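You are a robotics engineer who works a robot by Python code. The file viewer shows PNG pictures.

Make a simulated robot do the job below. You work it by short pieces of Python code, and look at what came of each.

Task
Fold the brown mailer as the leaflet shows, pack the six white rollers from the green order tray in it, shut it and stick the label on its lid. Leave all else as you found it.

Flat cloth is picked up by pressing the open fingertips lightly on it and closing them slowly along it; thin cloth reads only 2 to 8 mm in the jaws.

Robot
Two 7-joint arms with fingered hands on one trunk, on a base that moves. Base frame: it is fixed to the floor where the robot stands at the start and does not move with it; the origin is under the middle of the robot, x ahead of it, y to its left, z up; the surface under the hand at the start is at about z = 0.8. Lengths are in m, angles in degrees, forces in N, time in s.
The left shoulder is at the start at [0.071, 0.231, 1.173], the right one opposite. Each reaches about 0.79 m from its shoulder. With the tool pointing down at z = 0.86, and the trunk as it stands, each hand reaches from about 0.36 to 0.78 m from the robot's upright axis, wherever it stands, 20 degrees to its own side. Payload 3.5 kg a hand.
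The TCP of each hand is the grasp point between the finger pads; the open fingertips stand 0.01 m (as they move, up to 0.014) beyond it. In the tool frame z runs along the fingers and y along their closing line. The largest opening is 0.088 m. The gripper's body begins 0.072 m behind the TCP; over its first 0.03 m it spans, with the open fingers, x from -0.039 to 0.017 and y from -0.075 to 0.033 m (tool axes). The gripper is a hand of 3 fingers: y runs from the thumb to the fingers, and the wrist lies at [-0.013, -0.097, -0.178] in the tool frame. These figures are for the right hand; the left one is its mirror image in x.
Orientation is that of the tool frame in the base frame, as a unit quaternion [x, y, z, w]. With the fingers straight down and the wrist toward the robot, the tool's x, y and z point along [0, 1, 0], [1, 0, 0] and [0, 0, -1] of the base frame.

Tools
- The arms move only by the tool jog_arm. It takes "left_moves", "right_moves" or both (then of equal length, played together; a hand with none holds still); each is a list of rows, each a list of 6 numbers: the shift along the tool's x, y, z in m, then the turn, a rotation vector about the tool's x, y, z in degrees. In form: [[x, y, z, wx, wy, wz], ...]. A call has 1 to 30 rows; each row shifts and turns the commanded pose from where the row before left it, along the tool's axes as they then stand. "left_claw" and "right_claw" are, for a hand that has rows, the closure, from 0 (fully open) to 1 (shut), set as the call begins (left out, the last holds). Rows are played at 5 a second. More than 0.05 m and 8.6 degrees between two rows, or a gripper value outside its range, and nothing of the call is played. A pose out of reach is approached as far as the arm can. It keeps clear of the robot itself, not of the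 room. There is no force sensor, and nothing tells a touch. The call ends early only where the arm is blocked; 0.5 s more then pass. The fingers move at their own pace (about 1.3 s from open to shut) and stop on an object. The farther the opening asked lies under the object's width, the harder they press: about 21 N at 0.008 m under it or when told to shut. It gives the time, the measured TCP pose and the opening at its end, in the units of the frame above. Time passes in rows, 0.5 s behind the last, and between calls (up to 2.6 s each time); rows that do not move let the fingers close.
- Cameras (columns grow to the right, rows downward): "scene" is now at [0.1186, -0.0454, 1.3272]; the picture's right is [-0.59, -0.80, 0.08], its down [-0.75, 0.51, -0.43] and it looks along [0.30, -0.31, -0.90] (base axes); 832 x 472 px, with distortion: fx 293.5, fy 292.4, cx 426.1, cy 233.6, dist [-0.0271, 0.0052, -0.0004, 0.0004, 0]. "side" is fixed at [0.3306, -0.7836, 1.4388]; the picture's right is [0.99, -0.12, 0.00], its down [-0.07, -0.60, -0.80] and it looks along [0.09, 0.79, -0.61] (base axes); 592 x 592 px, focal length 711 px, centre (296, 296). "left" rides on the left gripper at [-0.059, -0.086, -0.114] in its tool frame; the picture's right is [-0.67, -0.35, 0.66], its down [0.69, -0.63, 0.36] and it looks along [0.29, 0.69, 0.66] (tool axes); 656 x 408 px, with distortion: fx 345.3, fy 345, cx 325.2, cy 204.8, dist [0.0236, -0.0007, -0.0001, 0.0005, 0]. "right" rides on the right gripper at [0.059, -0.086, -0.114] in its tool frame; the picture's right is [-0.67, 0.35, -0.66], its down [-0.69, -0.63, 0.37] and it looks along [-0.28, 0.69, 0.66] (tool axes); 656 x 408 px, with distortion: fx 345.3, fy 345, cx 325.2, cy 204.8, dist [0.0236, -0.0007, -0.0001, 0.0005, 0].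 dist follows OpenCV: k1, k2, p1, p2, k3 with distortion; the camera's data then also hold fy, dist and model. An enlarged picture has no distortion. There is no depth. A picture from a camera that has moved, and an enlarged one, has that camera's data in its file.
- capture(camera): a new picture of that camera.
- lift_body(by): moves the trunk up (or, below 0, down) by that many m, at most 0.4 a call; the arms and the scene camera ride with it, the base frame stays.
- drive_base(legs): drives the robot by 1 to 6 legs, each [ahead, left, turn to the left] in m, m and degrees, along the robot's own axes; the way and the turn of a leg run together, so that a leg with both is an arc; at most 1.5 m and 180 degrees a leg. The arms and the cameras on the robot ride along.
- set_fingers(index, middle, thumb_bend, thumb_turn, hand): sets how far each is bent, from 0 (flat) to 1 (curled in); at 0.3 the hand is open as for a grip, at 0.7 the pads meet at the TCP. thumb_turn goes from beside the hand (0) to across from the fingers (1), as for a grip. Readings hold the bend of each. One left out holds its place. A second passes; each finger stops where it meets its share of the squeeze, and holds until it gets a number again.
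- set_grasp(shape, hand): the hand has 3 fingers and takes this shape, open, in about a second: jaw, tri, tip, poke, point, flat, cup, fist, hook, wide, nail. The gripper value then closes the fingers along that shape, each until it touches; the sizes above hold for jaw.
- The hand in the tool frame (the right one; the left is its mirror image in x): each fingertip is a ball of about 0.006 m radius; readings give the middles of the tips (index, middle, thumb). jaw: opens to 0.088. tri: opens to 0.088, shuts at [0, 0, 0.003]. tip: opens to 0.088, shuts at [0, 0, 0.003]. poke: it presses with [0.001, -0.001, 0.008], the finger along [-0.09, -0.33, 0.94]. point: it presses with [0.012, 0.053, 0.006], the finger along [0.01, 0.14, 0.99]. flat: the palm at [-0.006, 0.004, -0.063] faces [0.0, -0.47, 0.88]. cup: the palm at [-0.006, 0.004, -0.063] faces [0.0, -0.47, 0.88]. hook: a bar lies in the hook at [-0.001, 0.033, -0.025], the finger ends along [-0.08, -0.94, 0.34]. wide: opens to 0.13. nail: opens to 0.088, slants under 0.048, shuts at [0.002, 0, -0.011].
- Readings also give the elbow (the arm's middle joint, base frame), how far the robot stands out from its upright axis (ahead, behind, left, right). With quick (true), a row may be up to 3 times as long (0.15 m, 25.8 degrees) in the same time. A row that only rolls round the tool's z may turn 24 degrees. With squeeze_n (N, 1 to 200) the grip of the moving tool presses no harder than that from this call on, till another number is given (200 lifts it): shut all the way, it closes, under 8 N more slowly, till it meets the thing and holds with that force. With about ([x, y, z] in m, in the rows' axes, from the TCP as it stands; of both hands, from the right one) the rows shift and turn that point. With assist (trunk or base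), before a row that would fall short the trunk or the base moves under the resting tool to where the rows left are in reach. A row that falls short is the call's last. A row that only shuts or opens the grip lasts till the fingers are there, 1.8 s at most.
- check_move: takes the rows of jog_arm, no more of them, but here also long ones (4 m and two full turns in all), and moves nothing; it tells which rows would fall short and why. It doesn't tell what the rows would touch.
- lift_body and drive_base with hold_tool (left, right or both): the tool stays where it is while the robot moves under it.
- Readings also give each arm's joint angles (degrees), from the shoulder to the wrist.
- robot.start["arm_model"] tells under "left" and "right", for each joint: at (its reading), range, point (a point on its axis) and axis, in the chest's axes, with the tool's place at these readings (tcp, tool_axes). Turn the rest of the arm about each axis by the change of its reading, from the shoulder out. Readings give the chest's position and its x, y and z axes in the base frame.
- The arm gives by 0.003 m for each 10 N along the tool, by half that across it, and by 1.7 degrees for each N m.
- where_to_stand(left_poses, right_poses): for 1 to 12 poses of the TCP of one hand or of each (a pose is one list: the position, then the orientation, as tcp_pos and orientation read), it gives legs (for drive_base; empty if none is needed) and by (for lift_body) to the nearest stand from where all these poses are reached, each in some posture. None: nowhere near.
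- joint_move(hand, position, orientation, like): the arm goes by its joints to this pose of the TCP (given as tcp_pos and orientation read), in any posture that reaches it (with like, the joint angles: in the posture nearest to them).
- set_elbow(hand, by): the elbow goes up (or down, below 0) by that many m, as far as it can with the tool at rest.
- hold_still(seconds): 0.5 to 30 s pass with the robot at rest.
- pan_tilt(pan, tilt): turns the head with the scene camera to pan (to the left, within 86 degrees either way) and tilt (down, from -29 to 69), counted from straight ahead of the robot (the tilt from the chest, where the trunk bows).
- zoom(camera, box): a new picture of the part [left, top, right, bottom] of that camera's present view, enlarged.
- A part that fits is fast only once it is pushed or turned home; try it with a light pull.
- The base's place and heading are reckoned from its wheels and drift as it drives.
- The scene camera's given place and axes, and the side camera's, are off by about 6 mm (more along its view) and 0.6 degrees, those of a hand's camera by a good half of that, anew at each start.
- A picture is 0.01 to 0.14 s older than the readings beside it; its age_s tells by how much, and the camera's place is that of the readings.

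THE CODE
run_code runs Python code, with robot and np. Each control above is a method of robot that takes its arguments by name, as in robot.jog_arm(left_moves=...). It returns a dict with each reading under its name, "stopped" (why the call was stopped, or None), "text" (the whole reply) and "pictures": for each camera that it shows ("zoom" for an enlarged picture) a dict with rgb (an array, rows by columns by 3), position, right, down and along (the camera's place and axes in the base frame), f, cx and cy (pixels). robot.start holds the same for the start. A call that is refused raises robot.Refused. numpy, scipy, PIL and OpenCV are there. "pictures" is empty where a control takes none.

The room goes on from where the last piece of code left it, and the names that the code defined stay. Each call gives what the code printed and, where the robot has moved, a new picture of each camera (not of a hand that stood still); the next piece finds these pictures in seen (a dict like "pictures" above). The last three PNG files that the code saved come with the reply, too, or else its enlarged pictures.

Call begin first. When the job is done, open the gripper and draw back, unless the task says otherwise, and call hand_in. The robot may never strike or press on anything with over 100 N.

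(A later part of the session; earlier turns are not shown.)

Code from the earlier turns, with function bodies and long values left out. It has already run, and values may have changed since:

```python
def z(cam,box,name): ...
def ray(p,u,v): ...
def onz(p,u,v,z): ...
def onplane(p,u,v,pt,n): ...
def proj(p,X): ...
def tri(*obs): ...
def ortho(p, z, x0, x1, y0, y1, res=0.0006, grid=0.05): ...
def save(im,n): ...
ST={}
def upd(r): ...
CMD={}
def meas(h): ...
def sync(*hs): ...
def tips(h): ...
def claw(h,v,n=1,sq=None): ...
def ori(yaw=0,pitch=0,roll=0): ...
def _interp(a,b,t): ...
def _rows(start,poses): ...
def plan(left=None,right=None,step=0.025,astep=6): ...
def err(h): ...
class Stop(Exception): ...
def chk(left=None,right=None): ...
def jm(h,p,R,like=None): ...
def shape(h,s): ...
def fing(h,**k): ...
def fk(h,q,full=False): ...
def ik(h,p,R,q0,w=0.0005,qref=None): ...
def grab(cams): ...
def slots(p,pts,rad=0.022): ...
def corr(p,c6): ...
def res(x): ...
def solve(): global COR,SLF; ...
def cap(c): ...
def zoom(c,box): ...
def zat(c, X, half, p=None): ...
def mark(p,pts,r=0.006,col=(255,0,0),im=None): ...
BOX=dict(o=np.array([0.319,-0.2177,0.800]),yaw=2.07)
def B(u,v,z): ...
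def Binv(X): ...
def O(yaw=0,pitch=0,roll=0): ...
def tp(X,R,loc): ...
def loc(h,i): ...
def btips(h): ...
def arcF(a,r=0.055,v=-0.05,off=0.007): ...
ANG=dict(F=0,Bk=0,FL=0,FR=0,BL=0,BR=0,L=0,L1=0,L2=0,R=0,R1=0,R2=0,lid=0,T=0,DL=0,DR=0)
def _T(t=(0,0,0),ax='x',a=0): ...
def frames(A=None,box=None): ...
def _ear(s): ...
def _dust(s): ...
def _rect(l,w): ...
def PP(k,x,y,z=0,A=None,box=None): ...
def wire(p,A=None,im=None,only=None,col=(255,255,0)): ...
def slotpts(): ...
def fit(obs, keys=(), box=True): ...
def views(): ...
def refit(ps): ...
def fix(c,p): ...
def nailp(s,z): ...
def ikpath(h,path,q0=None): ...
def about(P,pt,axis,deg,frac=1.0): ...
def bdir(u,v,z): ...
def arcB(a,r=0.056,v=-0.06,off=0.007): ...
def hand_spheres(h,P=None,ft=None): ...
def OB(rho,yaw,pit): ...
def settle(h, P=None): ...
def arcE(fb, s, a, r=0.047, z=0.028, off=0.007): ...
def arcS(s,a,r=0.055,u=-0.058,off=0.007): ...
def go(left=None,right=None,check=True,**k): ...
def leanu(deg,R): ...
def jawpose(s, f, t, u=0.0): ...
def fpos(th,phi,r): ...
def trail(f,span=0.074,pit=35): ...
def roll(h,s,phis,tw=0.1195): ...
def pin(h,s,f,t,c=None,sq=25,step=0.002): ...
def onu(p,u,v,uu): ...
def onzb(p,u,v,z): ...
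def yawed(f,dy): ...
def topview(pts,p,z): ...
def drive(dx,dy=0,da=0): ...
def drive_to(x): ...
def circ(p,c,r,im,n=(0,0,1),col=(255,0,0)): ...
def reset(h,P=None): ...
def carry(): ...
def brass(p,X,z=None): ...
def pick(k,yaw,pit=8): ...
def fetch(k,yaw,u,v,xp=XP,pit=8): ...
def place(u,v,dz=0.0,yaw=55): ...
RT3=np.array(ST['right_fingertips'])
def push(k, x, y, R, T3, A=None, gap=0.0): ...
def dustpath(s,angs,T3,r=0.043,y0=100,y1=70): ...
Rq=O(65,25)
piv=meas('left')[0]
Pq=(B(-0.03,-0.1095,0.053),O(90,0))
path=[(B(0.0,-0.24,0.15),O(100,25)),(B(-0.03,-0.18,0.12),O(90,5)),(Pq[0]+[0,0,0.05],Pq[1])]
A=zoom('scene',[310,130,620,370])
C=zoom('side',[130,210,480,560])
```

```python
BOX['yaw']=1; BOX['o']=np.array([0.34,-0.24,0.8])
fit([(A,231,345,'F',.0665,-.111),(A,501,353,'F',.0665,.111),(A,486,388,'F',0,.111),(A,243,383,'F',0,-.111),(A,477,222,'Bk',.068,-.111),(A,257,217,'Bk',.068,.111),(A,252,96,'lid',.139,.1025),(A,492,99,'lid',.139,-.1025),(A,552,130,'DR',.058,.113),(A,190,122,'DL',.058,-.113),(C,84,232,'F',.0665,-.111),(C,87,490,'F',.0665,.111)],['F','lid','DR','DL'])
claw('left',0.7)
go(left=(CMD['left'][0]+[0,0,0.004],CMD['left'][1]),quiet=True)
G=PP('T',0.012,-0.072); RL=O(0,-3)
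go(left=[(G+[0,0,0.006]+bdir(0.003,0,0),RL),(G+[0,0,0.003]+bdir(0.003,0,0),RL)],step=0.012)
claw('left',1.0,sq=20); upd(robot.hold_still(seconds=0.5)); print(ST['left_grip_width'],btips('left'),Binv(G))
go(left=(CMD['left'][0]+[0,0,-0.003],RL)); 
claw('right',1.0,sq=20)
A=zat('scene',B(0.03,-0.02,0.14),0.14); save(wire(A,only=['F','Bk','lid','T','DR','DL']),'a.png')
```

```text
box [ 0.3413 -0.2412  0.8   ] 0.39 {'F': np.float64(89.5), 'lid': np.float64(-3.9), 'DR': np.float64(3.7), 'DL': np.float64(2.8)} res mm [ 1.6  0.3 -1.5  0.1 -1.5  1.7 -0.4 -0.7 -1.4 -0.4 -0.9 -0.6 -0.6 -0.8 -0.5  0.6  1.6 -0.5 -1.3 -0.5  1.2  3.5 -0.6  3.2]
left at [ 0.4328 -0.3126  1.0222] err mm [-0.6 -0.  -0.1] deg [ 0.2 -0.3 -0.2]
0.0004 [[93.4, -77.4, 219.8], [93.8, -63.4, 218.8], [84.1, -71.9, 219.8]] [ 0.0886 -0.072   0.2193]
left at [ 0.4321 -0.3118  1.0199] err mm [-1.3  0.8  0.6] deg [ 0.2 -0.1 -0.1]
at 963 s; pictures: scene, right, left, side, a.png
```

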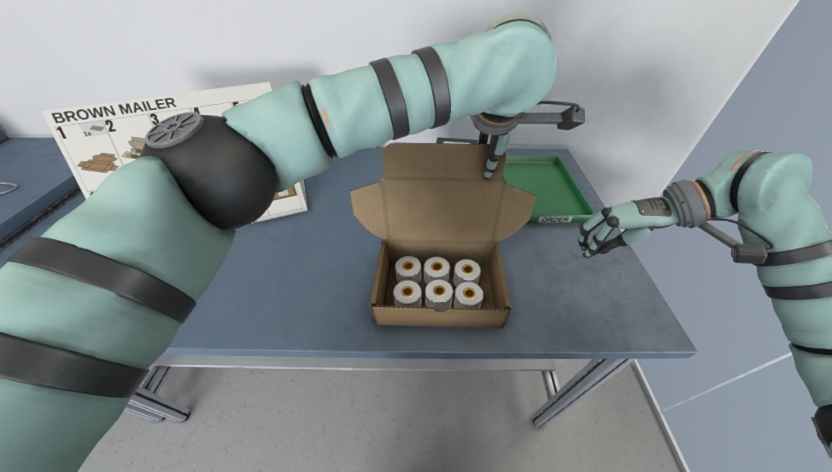

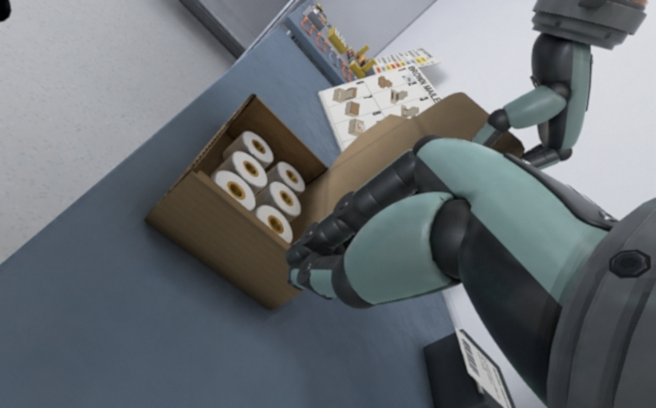

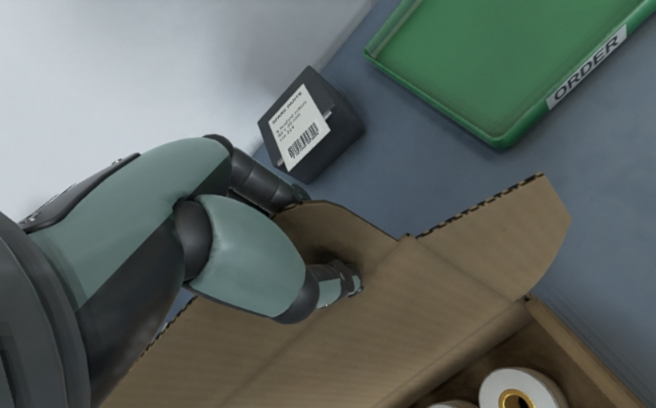

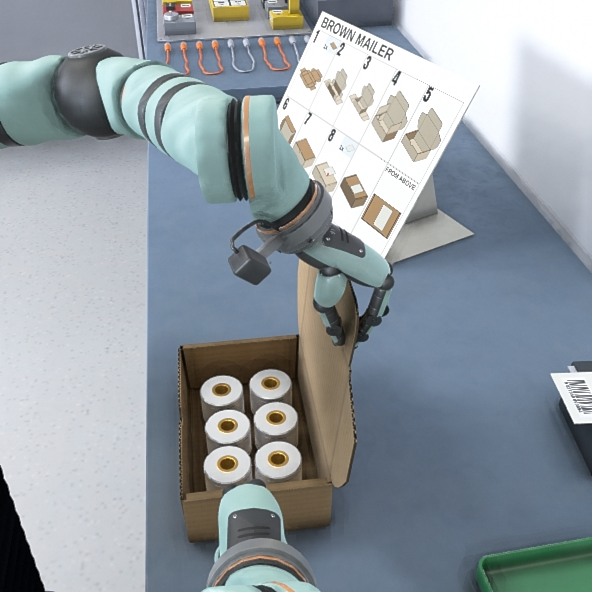

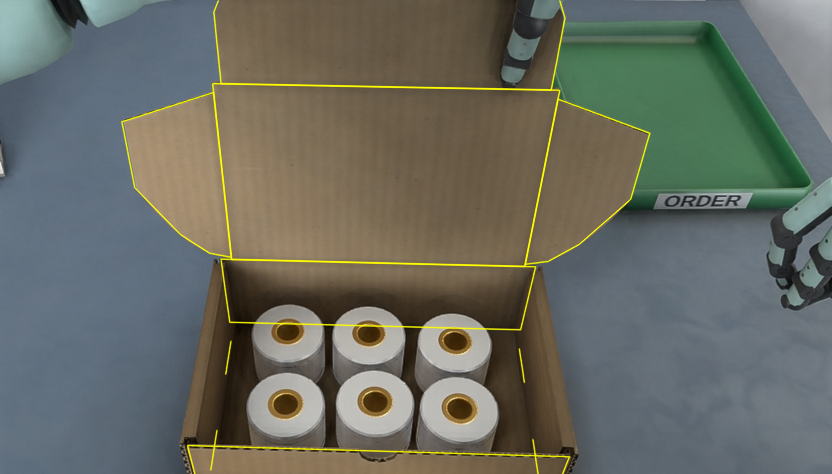

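```python
go(left=(CMD['left'][0]+[0,0,-0.002],RL)); print(btips('left'))
RT3=np.array(ST['right_fingertips'])
def dustpath(s,angs,T3,r=0.046,y0=100,y1=75,x=0.09):
    k='DL' if s>0 else 'DR'
    return [push(k,r,-s*x,O(-s*(y0+(y1-y0)*np.clip(a,0,135)/135),55),T3,{k:a}) for a in angs]
P=dustpath(-1,[-15,0,20,45,70,90,115,138],RT3)
pre=(P[0][0]+bdir(0,-0.06,0),P[0][1])
print(chk(right=[pre]+P).split('\n')[0])
go(right=[pre,P[0]],step=0.02)
go(right=dustpath(-1,[0,15,30,45],RT3),step=0.005,astep=3); print(btips('right'),btips('left'))
A=zat('scene',B(0.03,-0.02,0.12),0.14); save(wire(A,dict(DR=45),only=['F','Bk','lid','T','DR','DL']),'a.png')
```

```text
left at [ 0.434  -0.3129  1.021 ] err mm [ 0.6 -0.3  3.7] deg [ 0.2 -0.1 -0.1]
[[93.8, -78.4, 218.5], [94.5, -66.2, 219.3], [84.8, -73.5, 219.6]]
right hand would fall short: row 1 (row 1: joint 5 at its end (1 is at the shoulder); short by 0.01 m and 3.0 degrees; another posture of the arm reaches the last pose; with assist the robot looks for a place from which the rows are in reach)
NOT MOVED: ['right hand would fall short: row 1 (row 1: joint 5 at its end (1 is at the shoulder); short by 0.01 m and 3.0 degrees; another posture of the arm reaches the last pose; with assist the robot looks for a place from which the rows are in reach)']
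Traceback (most recent call last):
  File "code100", line 10, in <module>
    go(right=[pre,P[0]],step=0.02)
    ~~^^^^^^^^^^^^^^^^^^^^^^^^^^^^
  File "code66", line 8, in go
    if 'short' in t: print('NOT MOVED:',[l for l in t.split('\n') if 'short' in l]); raise Stop()
                                                                                     ^^^^^^^^^^^^
Stop
at 963 s; pictures: scene, side
```

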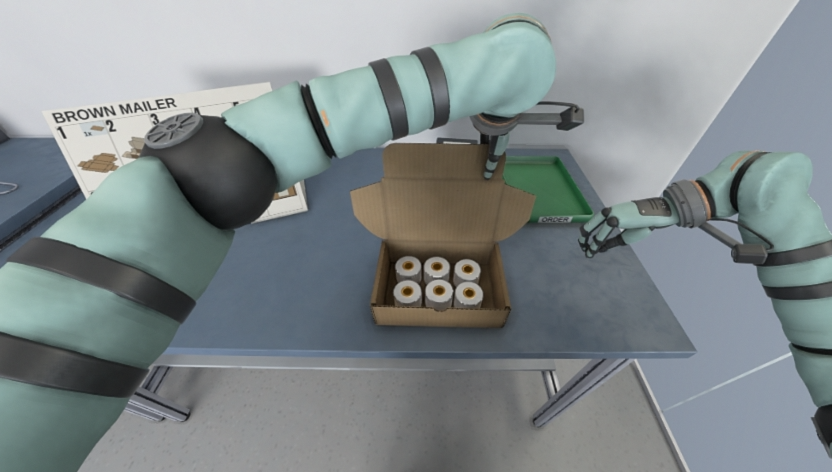

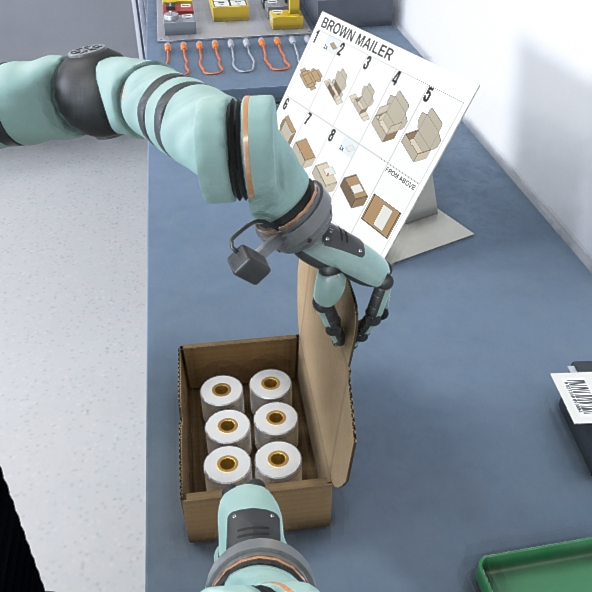

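```python
def dustpath(s,angs,T3,r=0.046,y0=95,y1=75,x=0.09,pit=45):
    k='DL' if s>0 else 'DR'
    return [push(k,r,-s*x,O(-s*(y0+(y1-y0)*np.clip(a,0,135)/135),pit),T3,{k:a}) for a in angs]
P=dustpath(-1,[-15,0,20,45,70,90,115,138],RT3)
pre=(P[0][0]+bdir(0,-0.04,0),P[0][1])
print(ST['right_joint angles'],chk(right=[pre]+P).split('\n')[0])
go(right=[pre,P[0]],step=0.02)
go(right=dustpath(-1,[0,15,30,45],RT3),step=0.005,astep=3); print(btips('right'),btips('left'))
A=zat('scene',B(0.03,-0.02,0.12),0.14); save(wire(A,dict(DR=45),only=['F','Bk','lid','T','DR','DL']),'a.png')
```

```text
[39.5, 52.8, 2.3, 98.5, 141.3, -108.3, -14.5] every row is in reach
right at [ 0.4479 -0.3853  0.9563] err mm [-1.5  0.2 -1.2] deg [-0.1  0.1  0. ]
right at [ 0.3982 -0.3854  0.9634] err mm [-1.   0.1  1. ] deg [-0.1  0.1 -0.1]
[[51.5, -143.6, 160.8], [64.0, -140.5, 163.0], [58.0, -143.3, 162.2]] [[94.1, -79.4, 218.8], [94.2, -64.9, 218.1], [84.2, -73.9, 219.4]]
at 968 s; pictures: scene, right, side, a.png
```

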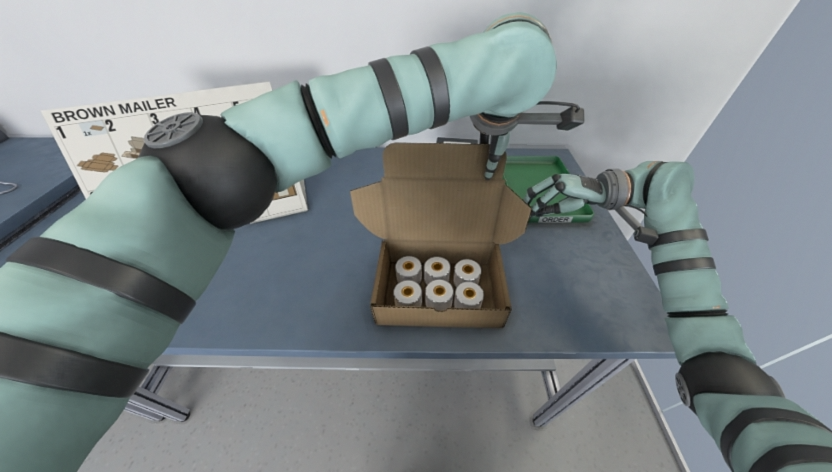

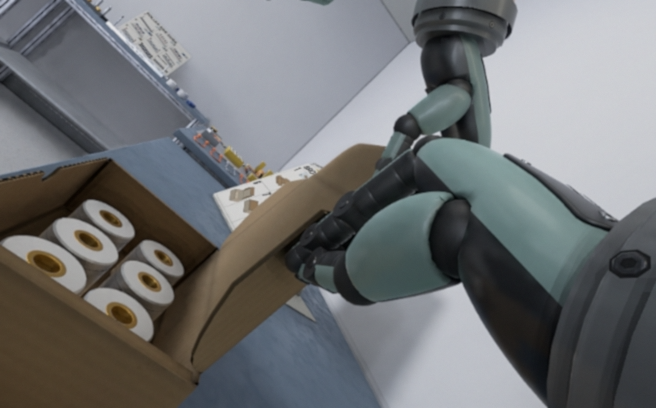

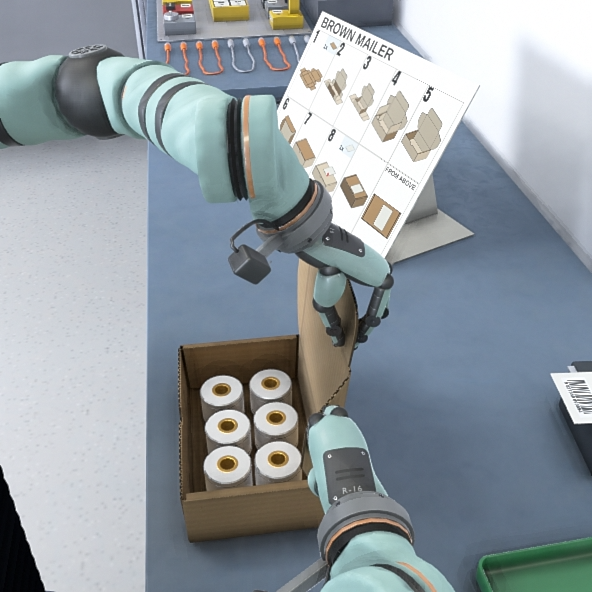

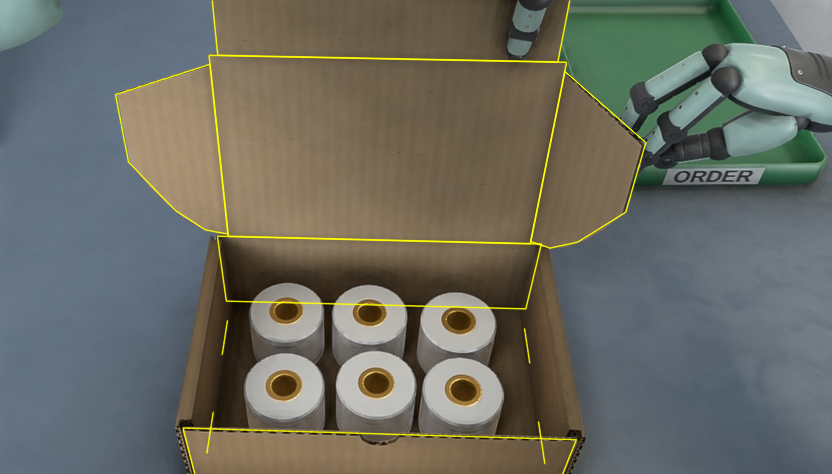

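```python
import inspect
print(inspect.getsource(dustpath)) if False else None
print(btips('left'),btips('right'))
print(err('left'),err('right'))
print(ANG,BOX)
for c in ['scene','side']:
    p=cap(c)
    save(wire(p,dict(ANG,DR=45)),c+'_w.png')
```

```text
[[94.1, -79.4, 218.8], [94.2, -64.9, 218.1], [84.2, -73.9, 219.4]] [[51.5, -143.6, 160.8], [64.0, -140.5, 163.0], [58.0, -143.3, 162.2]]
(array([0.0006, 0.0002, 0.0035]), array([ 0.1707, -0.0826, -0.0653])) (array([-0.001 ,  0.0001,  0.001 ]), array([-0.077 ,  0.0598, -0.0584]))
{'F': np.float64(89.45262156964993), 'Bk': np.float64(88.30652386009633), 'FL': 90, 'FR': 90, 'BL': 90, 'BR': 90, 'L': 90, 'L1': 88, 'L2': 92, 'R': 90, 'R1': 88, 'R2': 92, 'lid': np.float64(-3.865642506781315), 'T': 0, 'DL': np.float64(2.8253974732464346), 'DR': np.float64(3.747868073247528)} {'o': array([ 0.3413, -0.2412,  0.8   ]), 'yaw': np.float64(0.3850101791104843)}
at 968 s; pictures: scene_w.png, side_w.png
```

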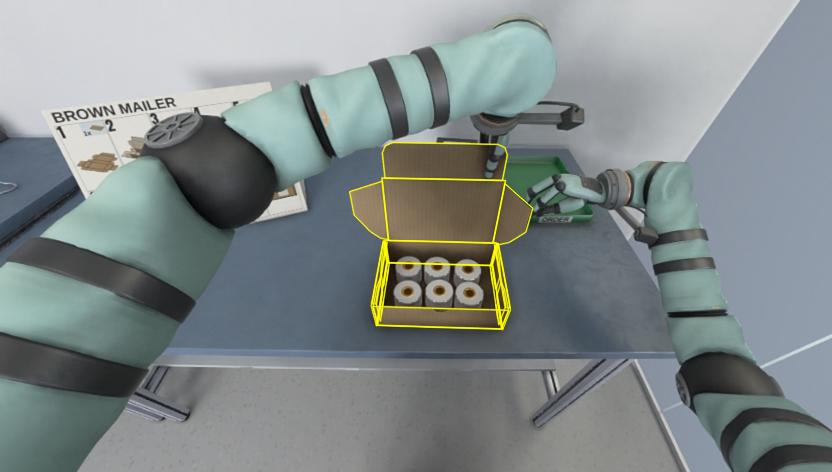

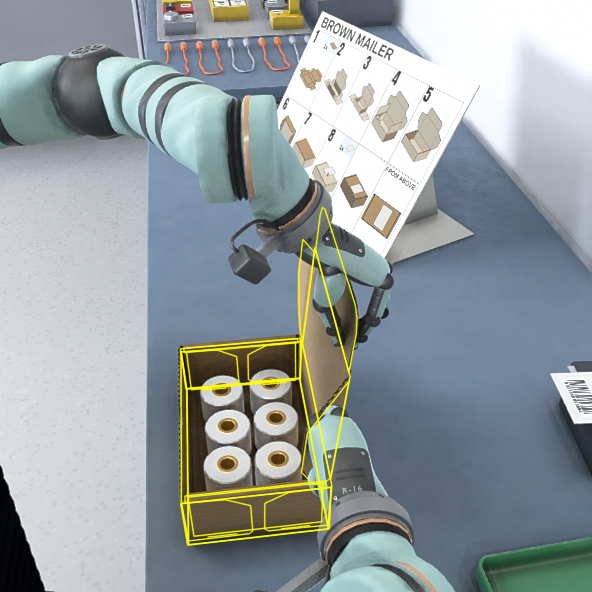

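```python
P=dustpath(-1,[60,75,90],RT3)
for X,R in P: print(np.round(Binv(X),4), np.round(R.as_matrix().T,2).tolist())
r=go(right=P,step=0.006,astep=3)
print(err('left'),err('right'))
for c in ['scene','side']:
    p=cap(c)
    save(wire(p,dict(ANG,DR=90)),c+'_w.png')
```

```text
[ 0.0465 -0.1358  0.1634] [[-1.0, 0.06, -0.0], [0.04, 0.71, 0.71], [0.04, 0.71, -0.71]]
[ 0.0391 -0.1242  0.1641] [[-1.0, 0.1, 0.0], [0.07, 0.7, 0.71], [0.07, 0.7, -0.71]]
[ 0.0353 -0.1119  0.1644] [[-0.99, 0.14, -0.0], [0.1, 0.7, 0.71], [0.1, 0.7, -0.71]]
right at [ 0.3768 -0.3527  0.965 ] err mm [-0.6  0.2  0.6] deg [0.3 0.3 0.4]
(array([-0.    ,  0.0019,  0.0029]), array([ 0.1707, -0.0826, -0.0653])) (array([-0.0006,  0.0002,  0.0006]), array([0.2847, 0.2648, 0.3706]))
at 970 s; pictures: scene, right, side, scene_w.png, side_w.png
```

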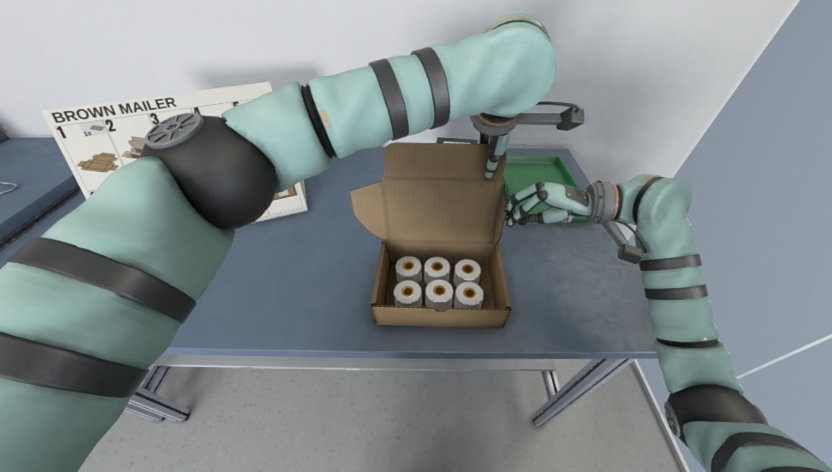

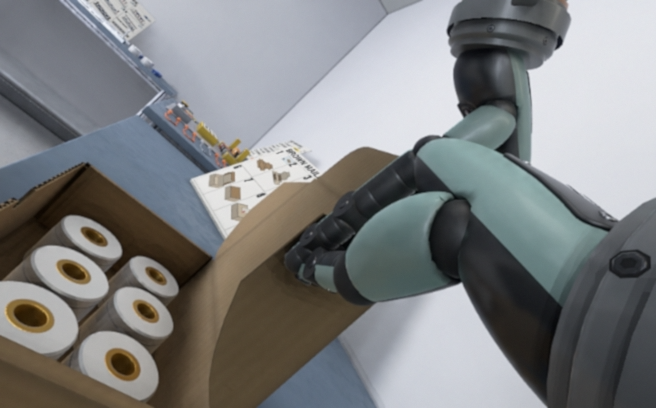

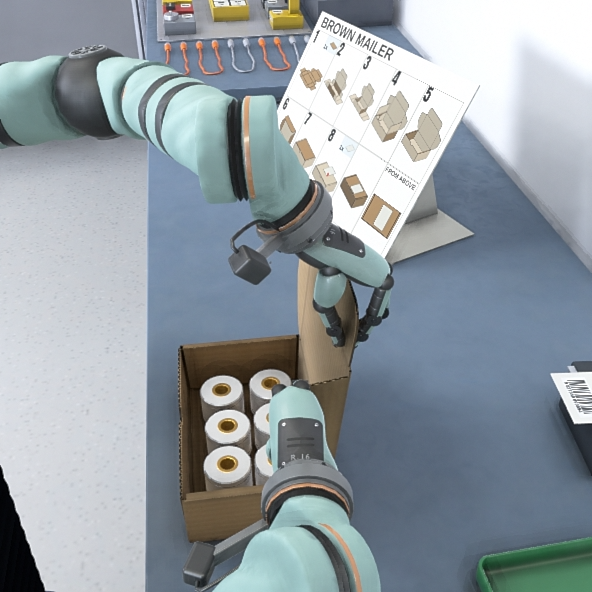

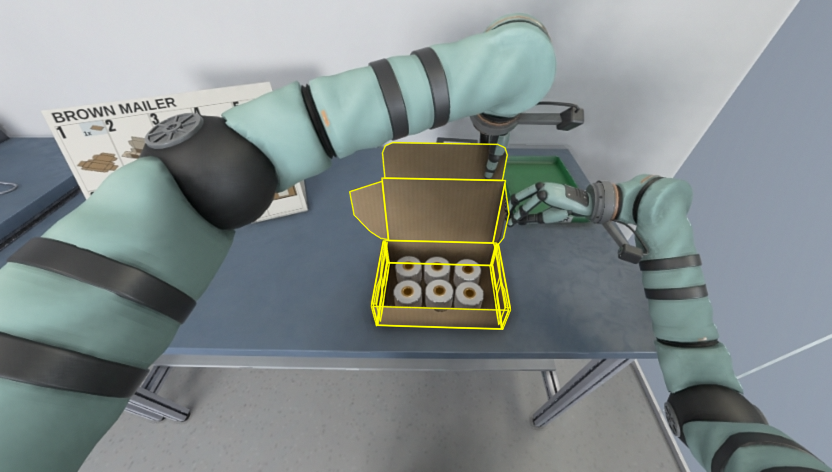

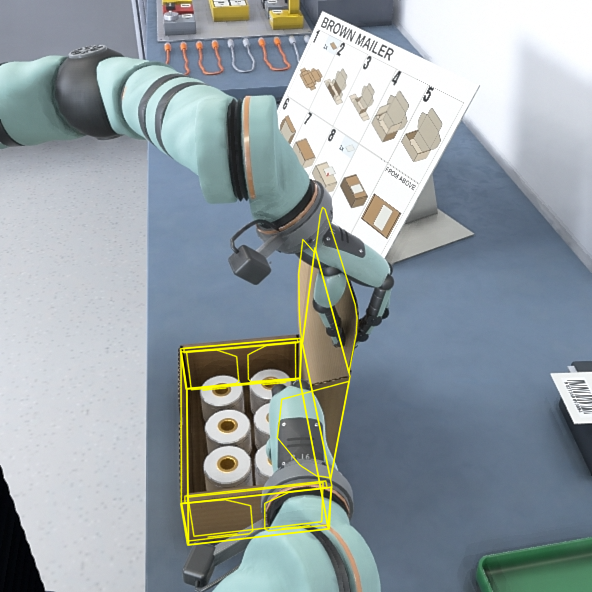

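```python
P=dustpath(-1,[105,118,128],RT3)
for X,R in P: print(np.round(Binv(X),4), np.round(R.as_matrix().T,2).tolist())
r=go(right=P,step=0.005,astep=3)
print(err('left'),err('right'))
for c in ['scene','side']:
    p=cap(c)
    save(wire(p,dict(ANG,DR=128)),c+'_w.png')
```

```text
[ 0.0344 -0.101   0.1645] [[-0.98, 0.18, -0.0], [0.12, 0.7, 0.71], [0.12, 0.7, -0.71]]
[ 0.0357 -0.0915  0.1644] [[-0.98, 0.21, -0.0], [0.15, 0.69, 0.71], [0.15, 0.69, -0.71]]
[ 0.038  -0.0844  0.1642] [[-0.97, 0.23, -0.0], [0.17, 0.69, 0.71], [0.17, 0.69, -0.71]]
right at [ 0.3782 -0.3259  0.9639] err mm [-1.7 -0.6 -0.3] deg [ 0.1  0.1 -0.2]
(array([0.0002, 0.0019, 0.0028]), array([ 0.1707, -0.0826, -0.0653])) (array([-0.0017, -0.0006, -0.0003]), array([ 0.1348,  0.0882, -0.1771]))
at 972 s; pictures: scene, right, side, scene_w.png, side_w.png
```

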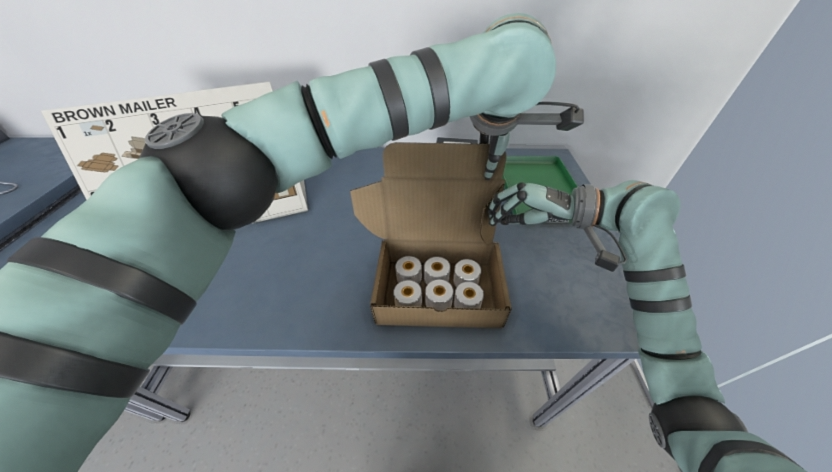

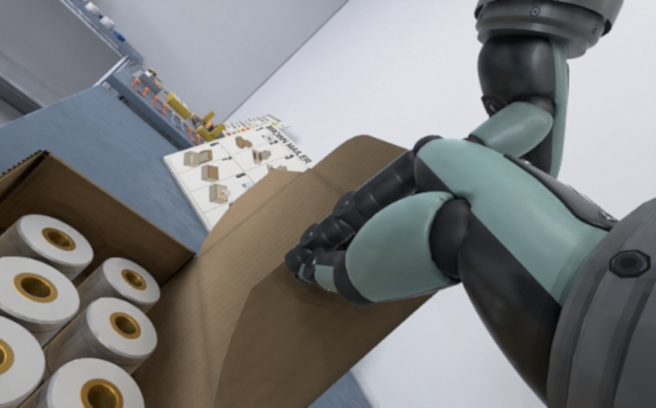

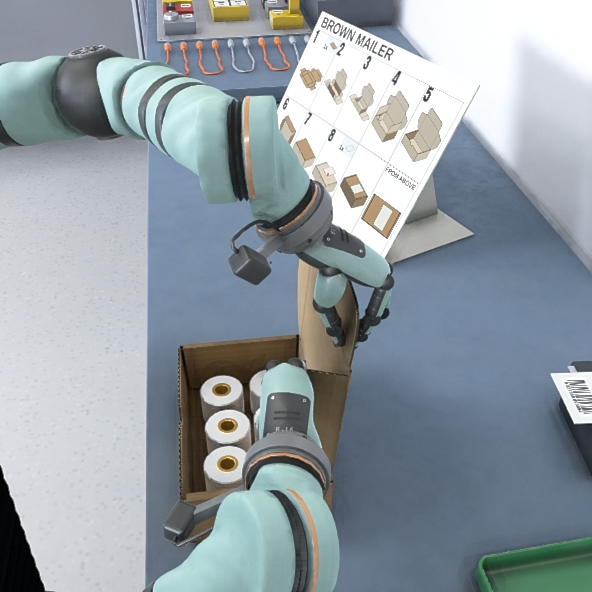

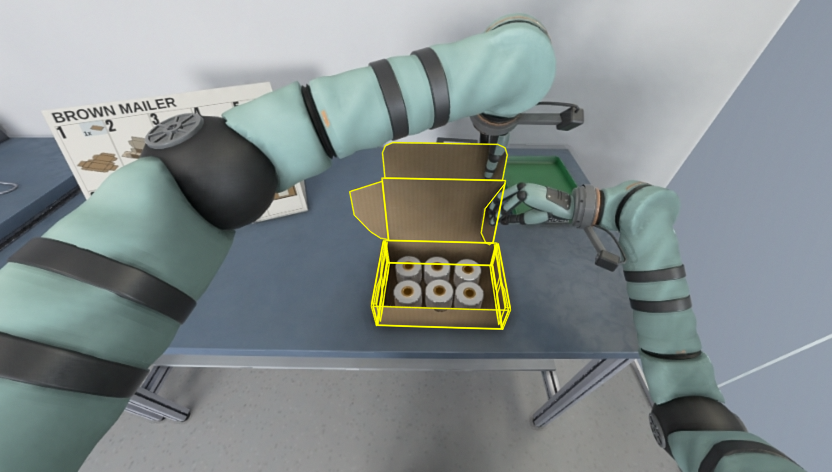

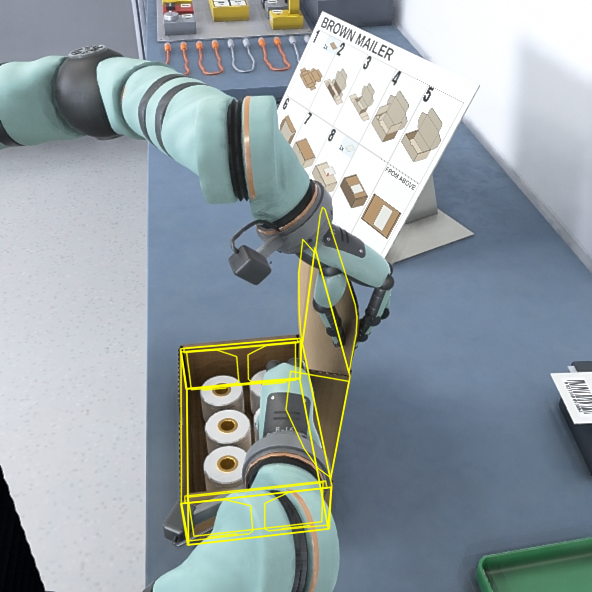

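```python
P=dustpath(-1,[135,142],RT3)
r=go(right=P,step=0.004,astep=3)
print(err('left'),err('right'), btips('right'))
p=zat('scene',B(0.05,-0.1,0.15),0.1) if False else None
p=cap('scene'); save(wire(p,dict(ANG,DR=140)),'a_w.png')
P=dustpath(-1,[130,115,100,85,70],RT3)
r=go(right=P,step=0.008,astep=4)
X,R=CMD['right']
r=go(right=(X+bdir(0,-0.04,0.0) if False else X+(B(0,-0.04,0)-B(0,0,0)),R),step=0.015)
for c in ['scene','side']:
    p=cap(c)
    save(wire(p,dict(ANG,DR=95)),c+'_w.png')
```

```text
right at [ 0.3836 -0.318   0.9651] err mm [-1.3 -2.   1.4] deg [ 0.1  0.1 -0. ]
(array([0.0004, 0.0017, 0.0025]), array([ 0.2514, -0.0013, -0.0674])) (array([-0.0013, -0.002 ,  0.0014]), array([ 0.0728,  0.0843, -0.0245])) [[37.7, -75.1, 162.5], [49.7, -76.8, 164.9], [44.1, -76.3, 163.9]]
right at [ 0.383  -0.3699  0.9634] err mm [-0.4 -0.7 -0.5] deg [-0.1  0.2 -0. ]
right at [ 0.3828 -0.4091  0.9655] err mm [-0.9  0.1  1.6] deg [-0.1  0.2 -0.2]
at 977 s; pictures: scene, right, side, a_w.png, scene_w.png, side_w.png
```

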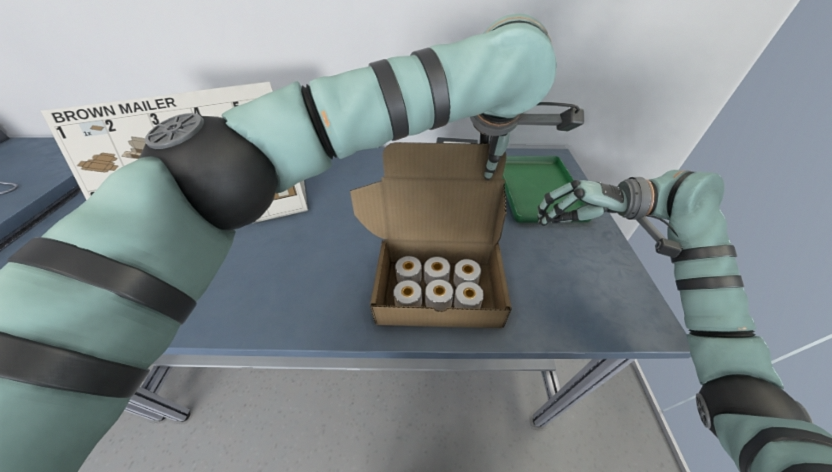

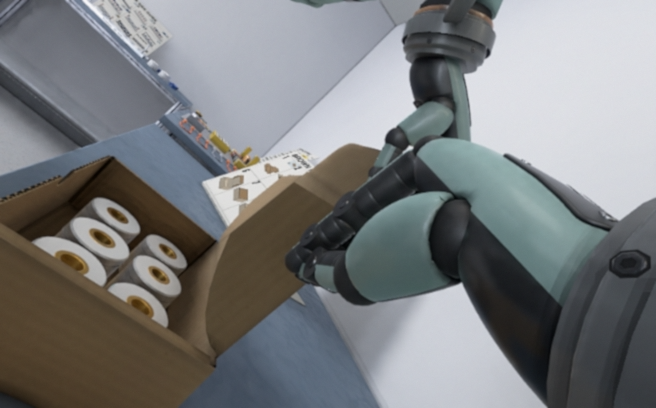

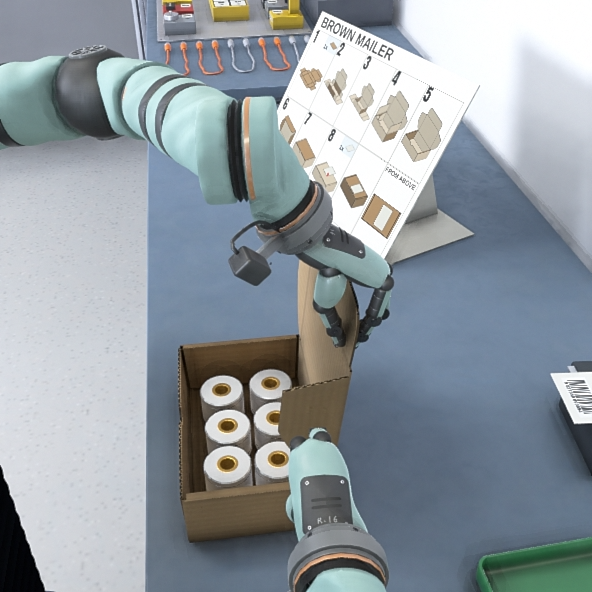

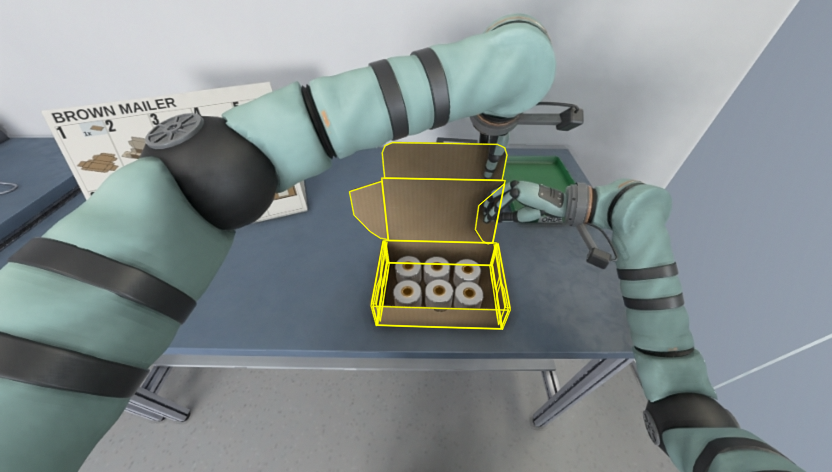

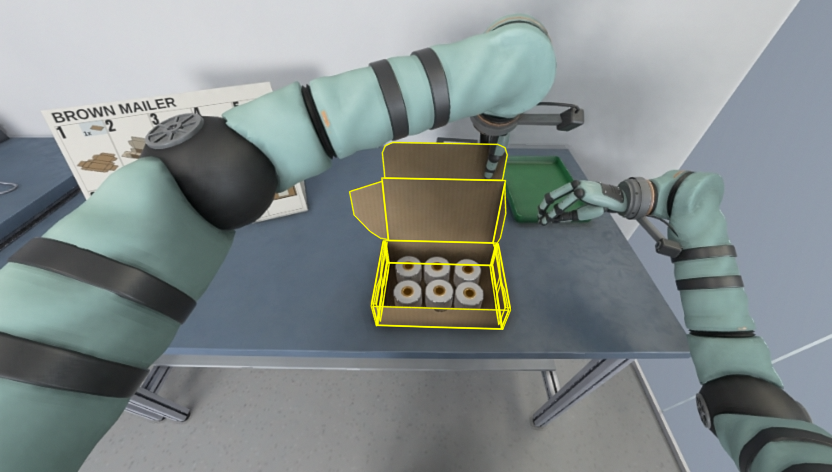

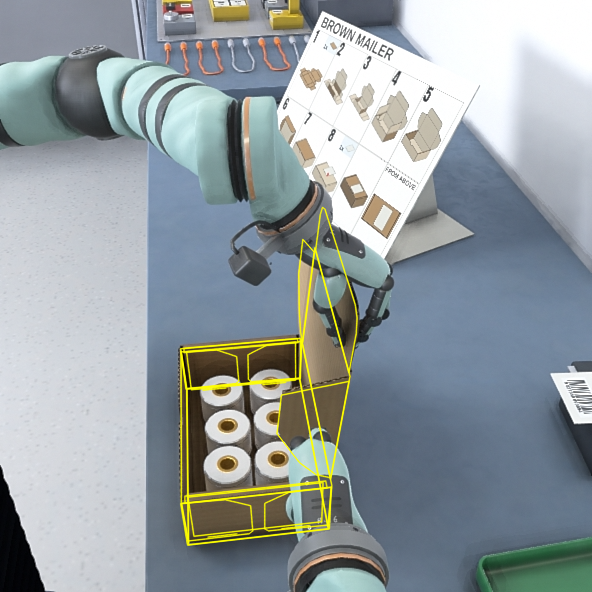

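```python
ANG['DR']=95
Z1=zoom('scene',[340,130,540,340]); Z2=zoom('side',[160,310,400,550])
save(Z1['rgb'],'z1.png'); save(wire(Z1,ANG),'z1w.png'); save(Z2['rgb'],'z2.png')
print(Z1['rgb'].shape,Z2['rgb'].shape)
for nm,pt in [('Ftl',('F',.0665,-.111)),('Ftr',('F',.0665,.111)),('Bktl',('Bk',.068,.111)),('lidl',('lid',.139,.1025)),('lidr',('lid',.139,-.1025)),('DRtip',('DR',.058,.113)),('DLtip',('DL',.058,-.113))]:
    print(nm,np.round(proj(Z1,PP(*pt))),np.round(proj(Z2,PP(*pt))))
```

```text
(474, 832, 3) (592, 592, 3)
Ftl [[263. 396.]] [[51. 99.]]
Ftr [[570. 405.]] [[ 51. 476.]]
Bktl [[290. 247.]] [[348.  71.]]
lidl [[285. 108.]] [[ 381. -155.]]
lidr [[561. 113.]] [[468. 163.]]
DRtip [[562. 188.]] [[298. 209.]]
DLtip [[213. 138.]] [[ 351. -175.]]
at 977 s; pictures: z1.png, z1w.png, z2.png
```

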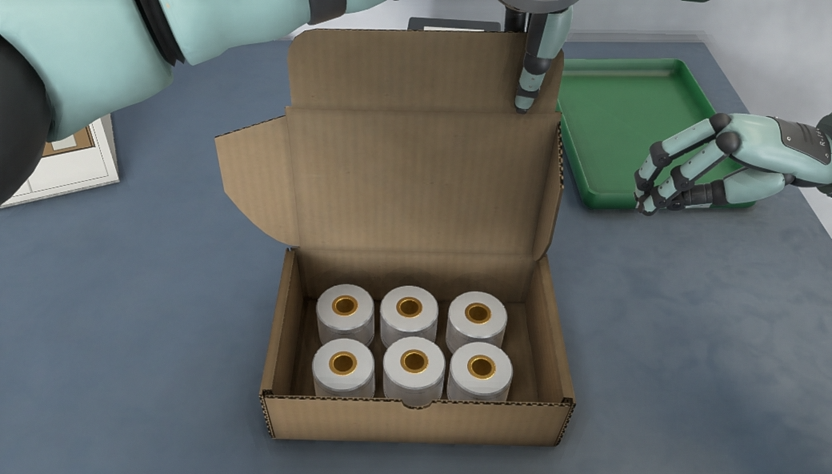

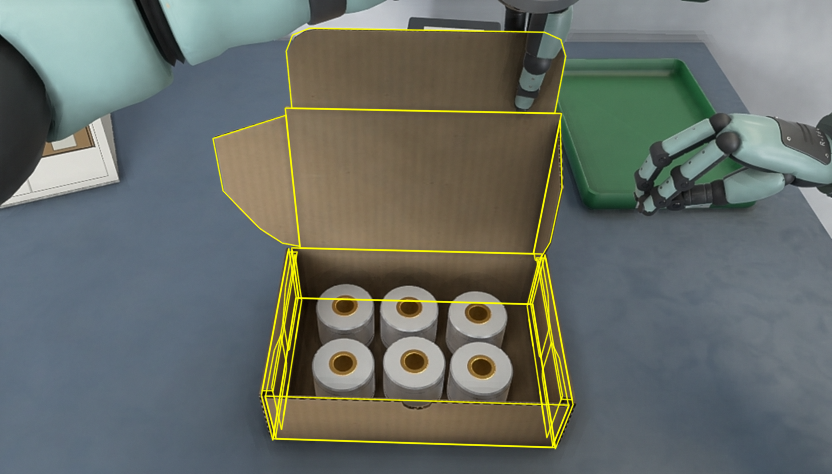

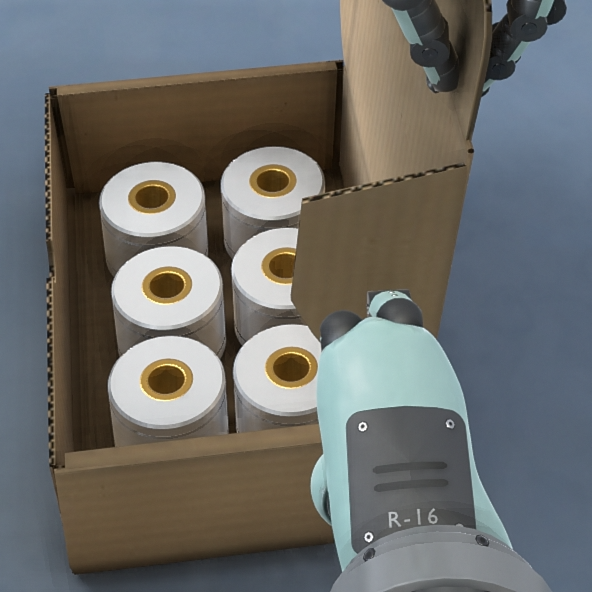

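```python
ANG['DR']=94
print(RT3)
X,R=CMD['left']
go(left=(X+np.array([0,0,0.0035]),R),step=0.004)
claw('left',0.62)
X,R=CMD['left']
go(left=(X+np.array([0,0,0.085]),R),step=0.015)
print(btips('left'))
LT3=RT3*np.array([-1,1,1])
P=dustpath(+1,[-25,-12,0,15,30,45,60,75,90,105,118,128,135,142],LT3)
for X,R in P: print(np.round(Binv(X),4), np.round(R.as_matrix().T,2).tolist())
print(ST['left'].keys() if 'left' in ST else ST.keys())
```

```text
[[ 0.0057 -0.0015  0.0021]
 [-0.0078  0.002   0.0028]
 [-0.0021  0.0001  0.0018]]
left at [ 0.4333 -0.3119  1.0191] err mm [-0.1  0.7 -1.7] deg [ 0.2  0.2 -0.1]
left at [ 0.4329 -0.3126  1.1038] err mm [-0.5 -0.  -2. ] deg [ 0.2  0.2 -0.2]
[[113.9, -77.3, 299.1], [113.8, -63.4, 299.4], [67.9, -71.7, 303.1]]
[0.1136 0.14   0.1569] [[1.0, -0.08, 0.0], [-0.06, -0.7, 0.71], [-0.06, -0.7, -0.71]]
[0.1049 0.1464 0.1577] [[1.0, -0.08, 0.0], [-0.06, -0.7, 0.71], [-0.06, -0.7, -0.71]]
[0.0954 0.1503 0.1586] [[1.0, -0.08, 0.0], [-0.06, -0.7, 0.71], [-0.06, -0.7, -0.71]]
[0.0825 0.1522 0.1599] [[1.0, -0.04, -0.0], [-0.03, -0.71, 0.71], [-0.03, -0.71, -0.71]]
[0.0693 0.1503 0.1612] [[1.0, -0.0, 0.0], [-0.0, -0.71, 0.71], [-0.0, -0.71, -0.71]]
[0.0569 0.1447 0.1624] [[1.0, 0.04, -0.0], [0.03, -0.71, 0.71], [0.03, -0.71, -0.71]]
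[0.0465 0.1358 0.1634] [[1.0, 0.07, 0.0], [0.05, -0.71, 0.71], [0.05, -0.71, -0.71]]
[0.0391 0.1242 0.1641] [[0.99, 0.11, 0.0], [0.08, -0.7, 0.71], [0.08, -0.7, -0.71]]
[0.0353 0.1119 0.1644] [[0.99, 0.15, 0.0], [0.11, -0.7, 0.71], [0.11, -0.7, -0.71]]
[0.0344 0.101  0.1645] [[0.98, 0.19, -0.0], [0.13, -0.69, 0.71], [0.13, -0.69, -0.71]]
[0.0357 0.0915 0.1644] [[0.97, 0.22, -0.0], [0.16, -0.69, 0.71], [0.16, -0.69, -0.71]]
[0.038  0.0844 0.1642] [[0.97, 0.25, 0.0], [0.18, -0.69, 0.71], [0.18, -0.69, -0.71]]
[0.0403 0.0796 0.1639] [[0.96, 0.27, 0.0], [0.19, -0.68, 0.71], [0.19, -0.68, -0.71]]
[0.0431 0.0751 0.1637] [[0.96, 0.27, 0.0], [0.19, -0.68, 0.71], [0.19, -0.68, -0.71]]
dict_keys(['stopped', 't', 'left_tcp_pos', 'left_orientation', 'left_grip_width', 'left_shape', 'left_bend', 'left_fingertips', 'left_joint angles', 'left_elbow', 'right_tcp_pos', 'right_orientation', 'right_grip_width', 'right_shape', 'right_bend', 'right_fingertips', 'right_joint angles', 'right_elbow', 'trunk travel left (down, up)', 'robot x, y, heading', 'stands out', 'chest position', 'chest axes', 'head pan, tilt', "left joints allow a turn about the tool's z of", "right joints allow a turn about the tool's z of", 'right hand out of reach, approached as far as the arm can'])
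at 981 s; pictures: scene, left, side
```

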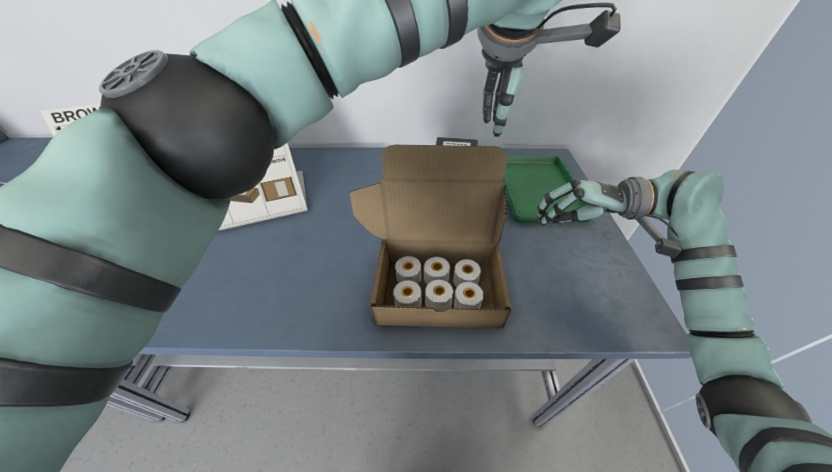

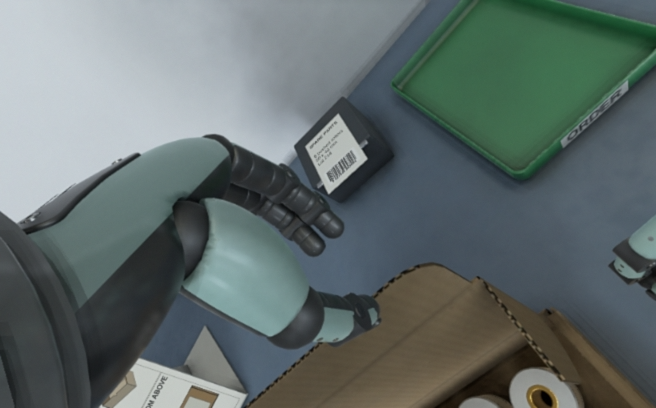

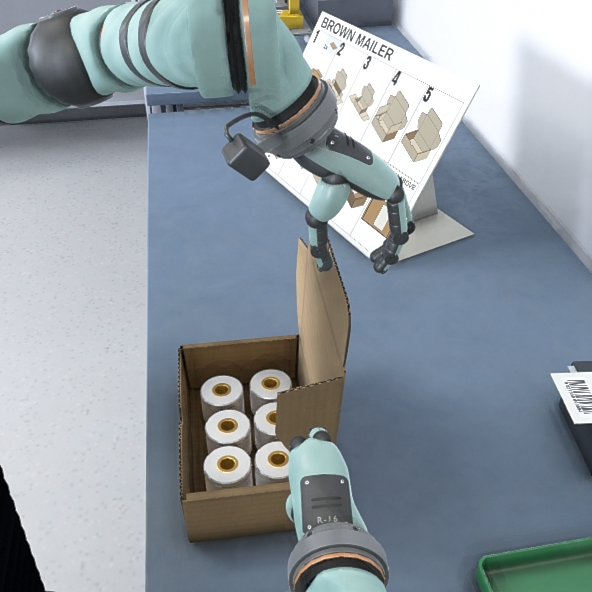

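```python
X0,R0=dustpath(+1,[-25],LT3)[0]
X,R=CMD['left']
wl=[(B(0.09,0.10,0.31),O(-30,10)),(B(0.11,0.21,0.26),R0),(B(0.125,0.20,0.16),R0)]
print(chk(left=wl))
r=go(left=wl,step=0.03,astep=7,lc=1.0)
print(btips('left'), ST['left_joint angles'], ST['left_elbow'])
X,R=CMD['right']
wr=[(B(0.04,-0.19,0.30),R),(B(0.07,-0.10,0.32),O(30,10)),(B(0.085,0.072,0.31),O(0,-3))]
print(chk(right=wr))
```

```text
left hand would fall short: row 1, 2, 3 (row 1: the arm is stretched; short by 0.021 m and 16.0 degrees; the last pose is in reach with the trunk moved by -0.15 m; with assist the robot looks for a place from which the rows are in reach)
left fingertips at the last pose, as now bent (base frame): [[0.459, -0.058, 0.973], [0.473, -0.059, 0.973], [0.466, -0.026, 0.941]]
NOT MOVED: ['left hand would fall short: row 1, 2, 3 (row 1: the arm is stretched; short by 0.021 m and 16.0 degrees; the last pose is in reach with the trunk moved by -0.15 m; with assist the robot looks for a place from which the rows are in reach)']
Traceback (most recent call last):
  File "code108", line 5, in <module>
    r=go(left=wl,step=0.03,astep=7,lc=1.0)
  File "code66", line 8, in go
    if 'short' in t: print('NOT MOVED:',[l for l in t.split('\n') if 'short' in l]); raise Stop()
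                                                                                     ^^^^^^^^^^^^
Stop
at 981 s; pictures: scene, side
```

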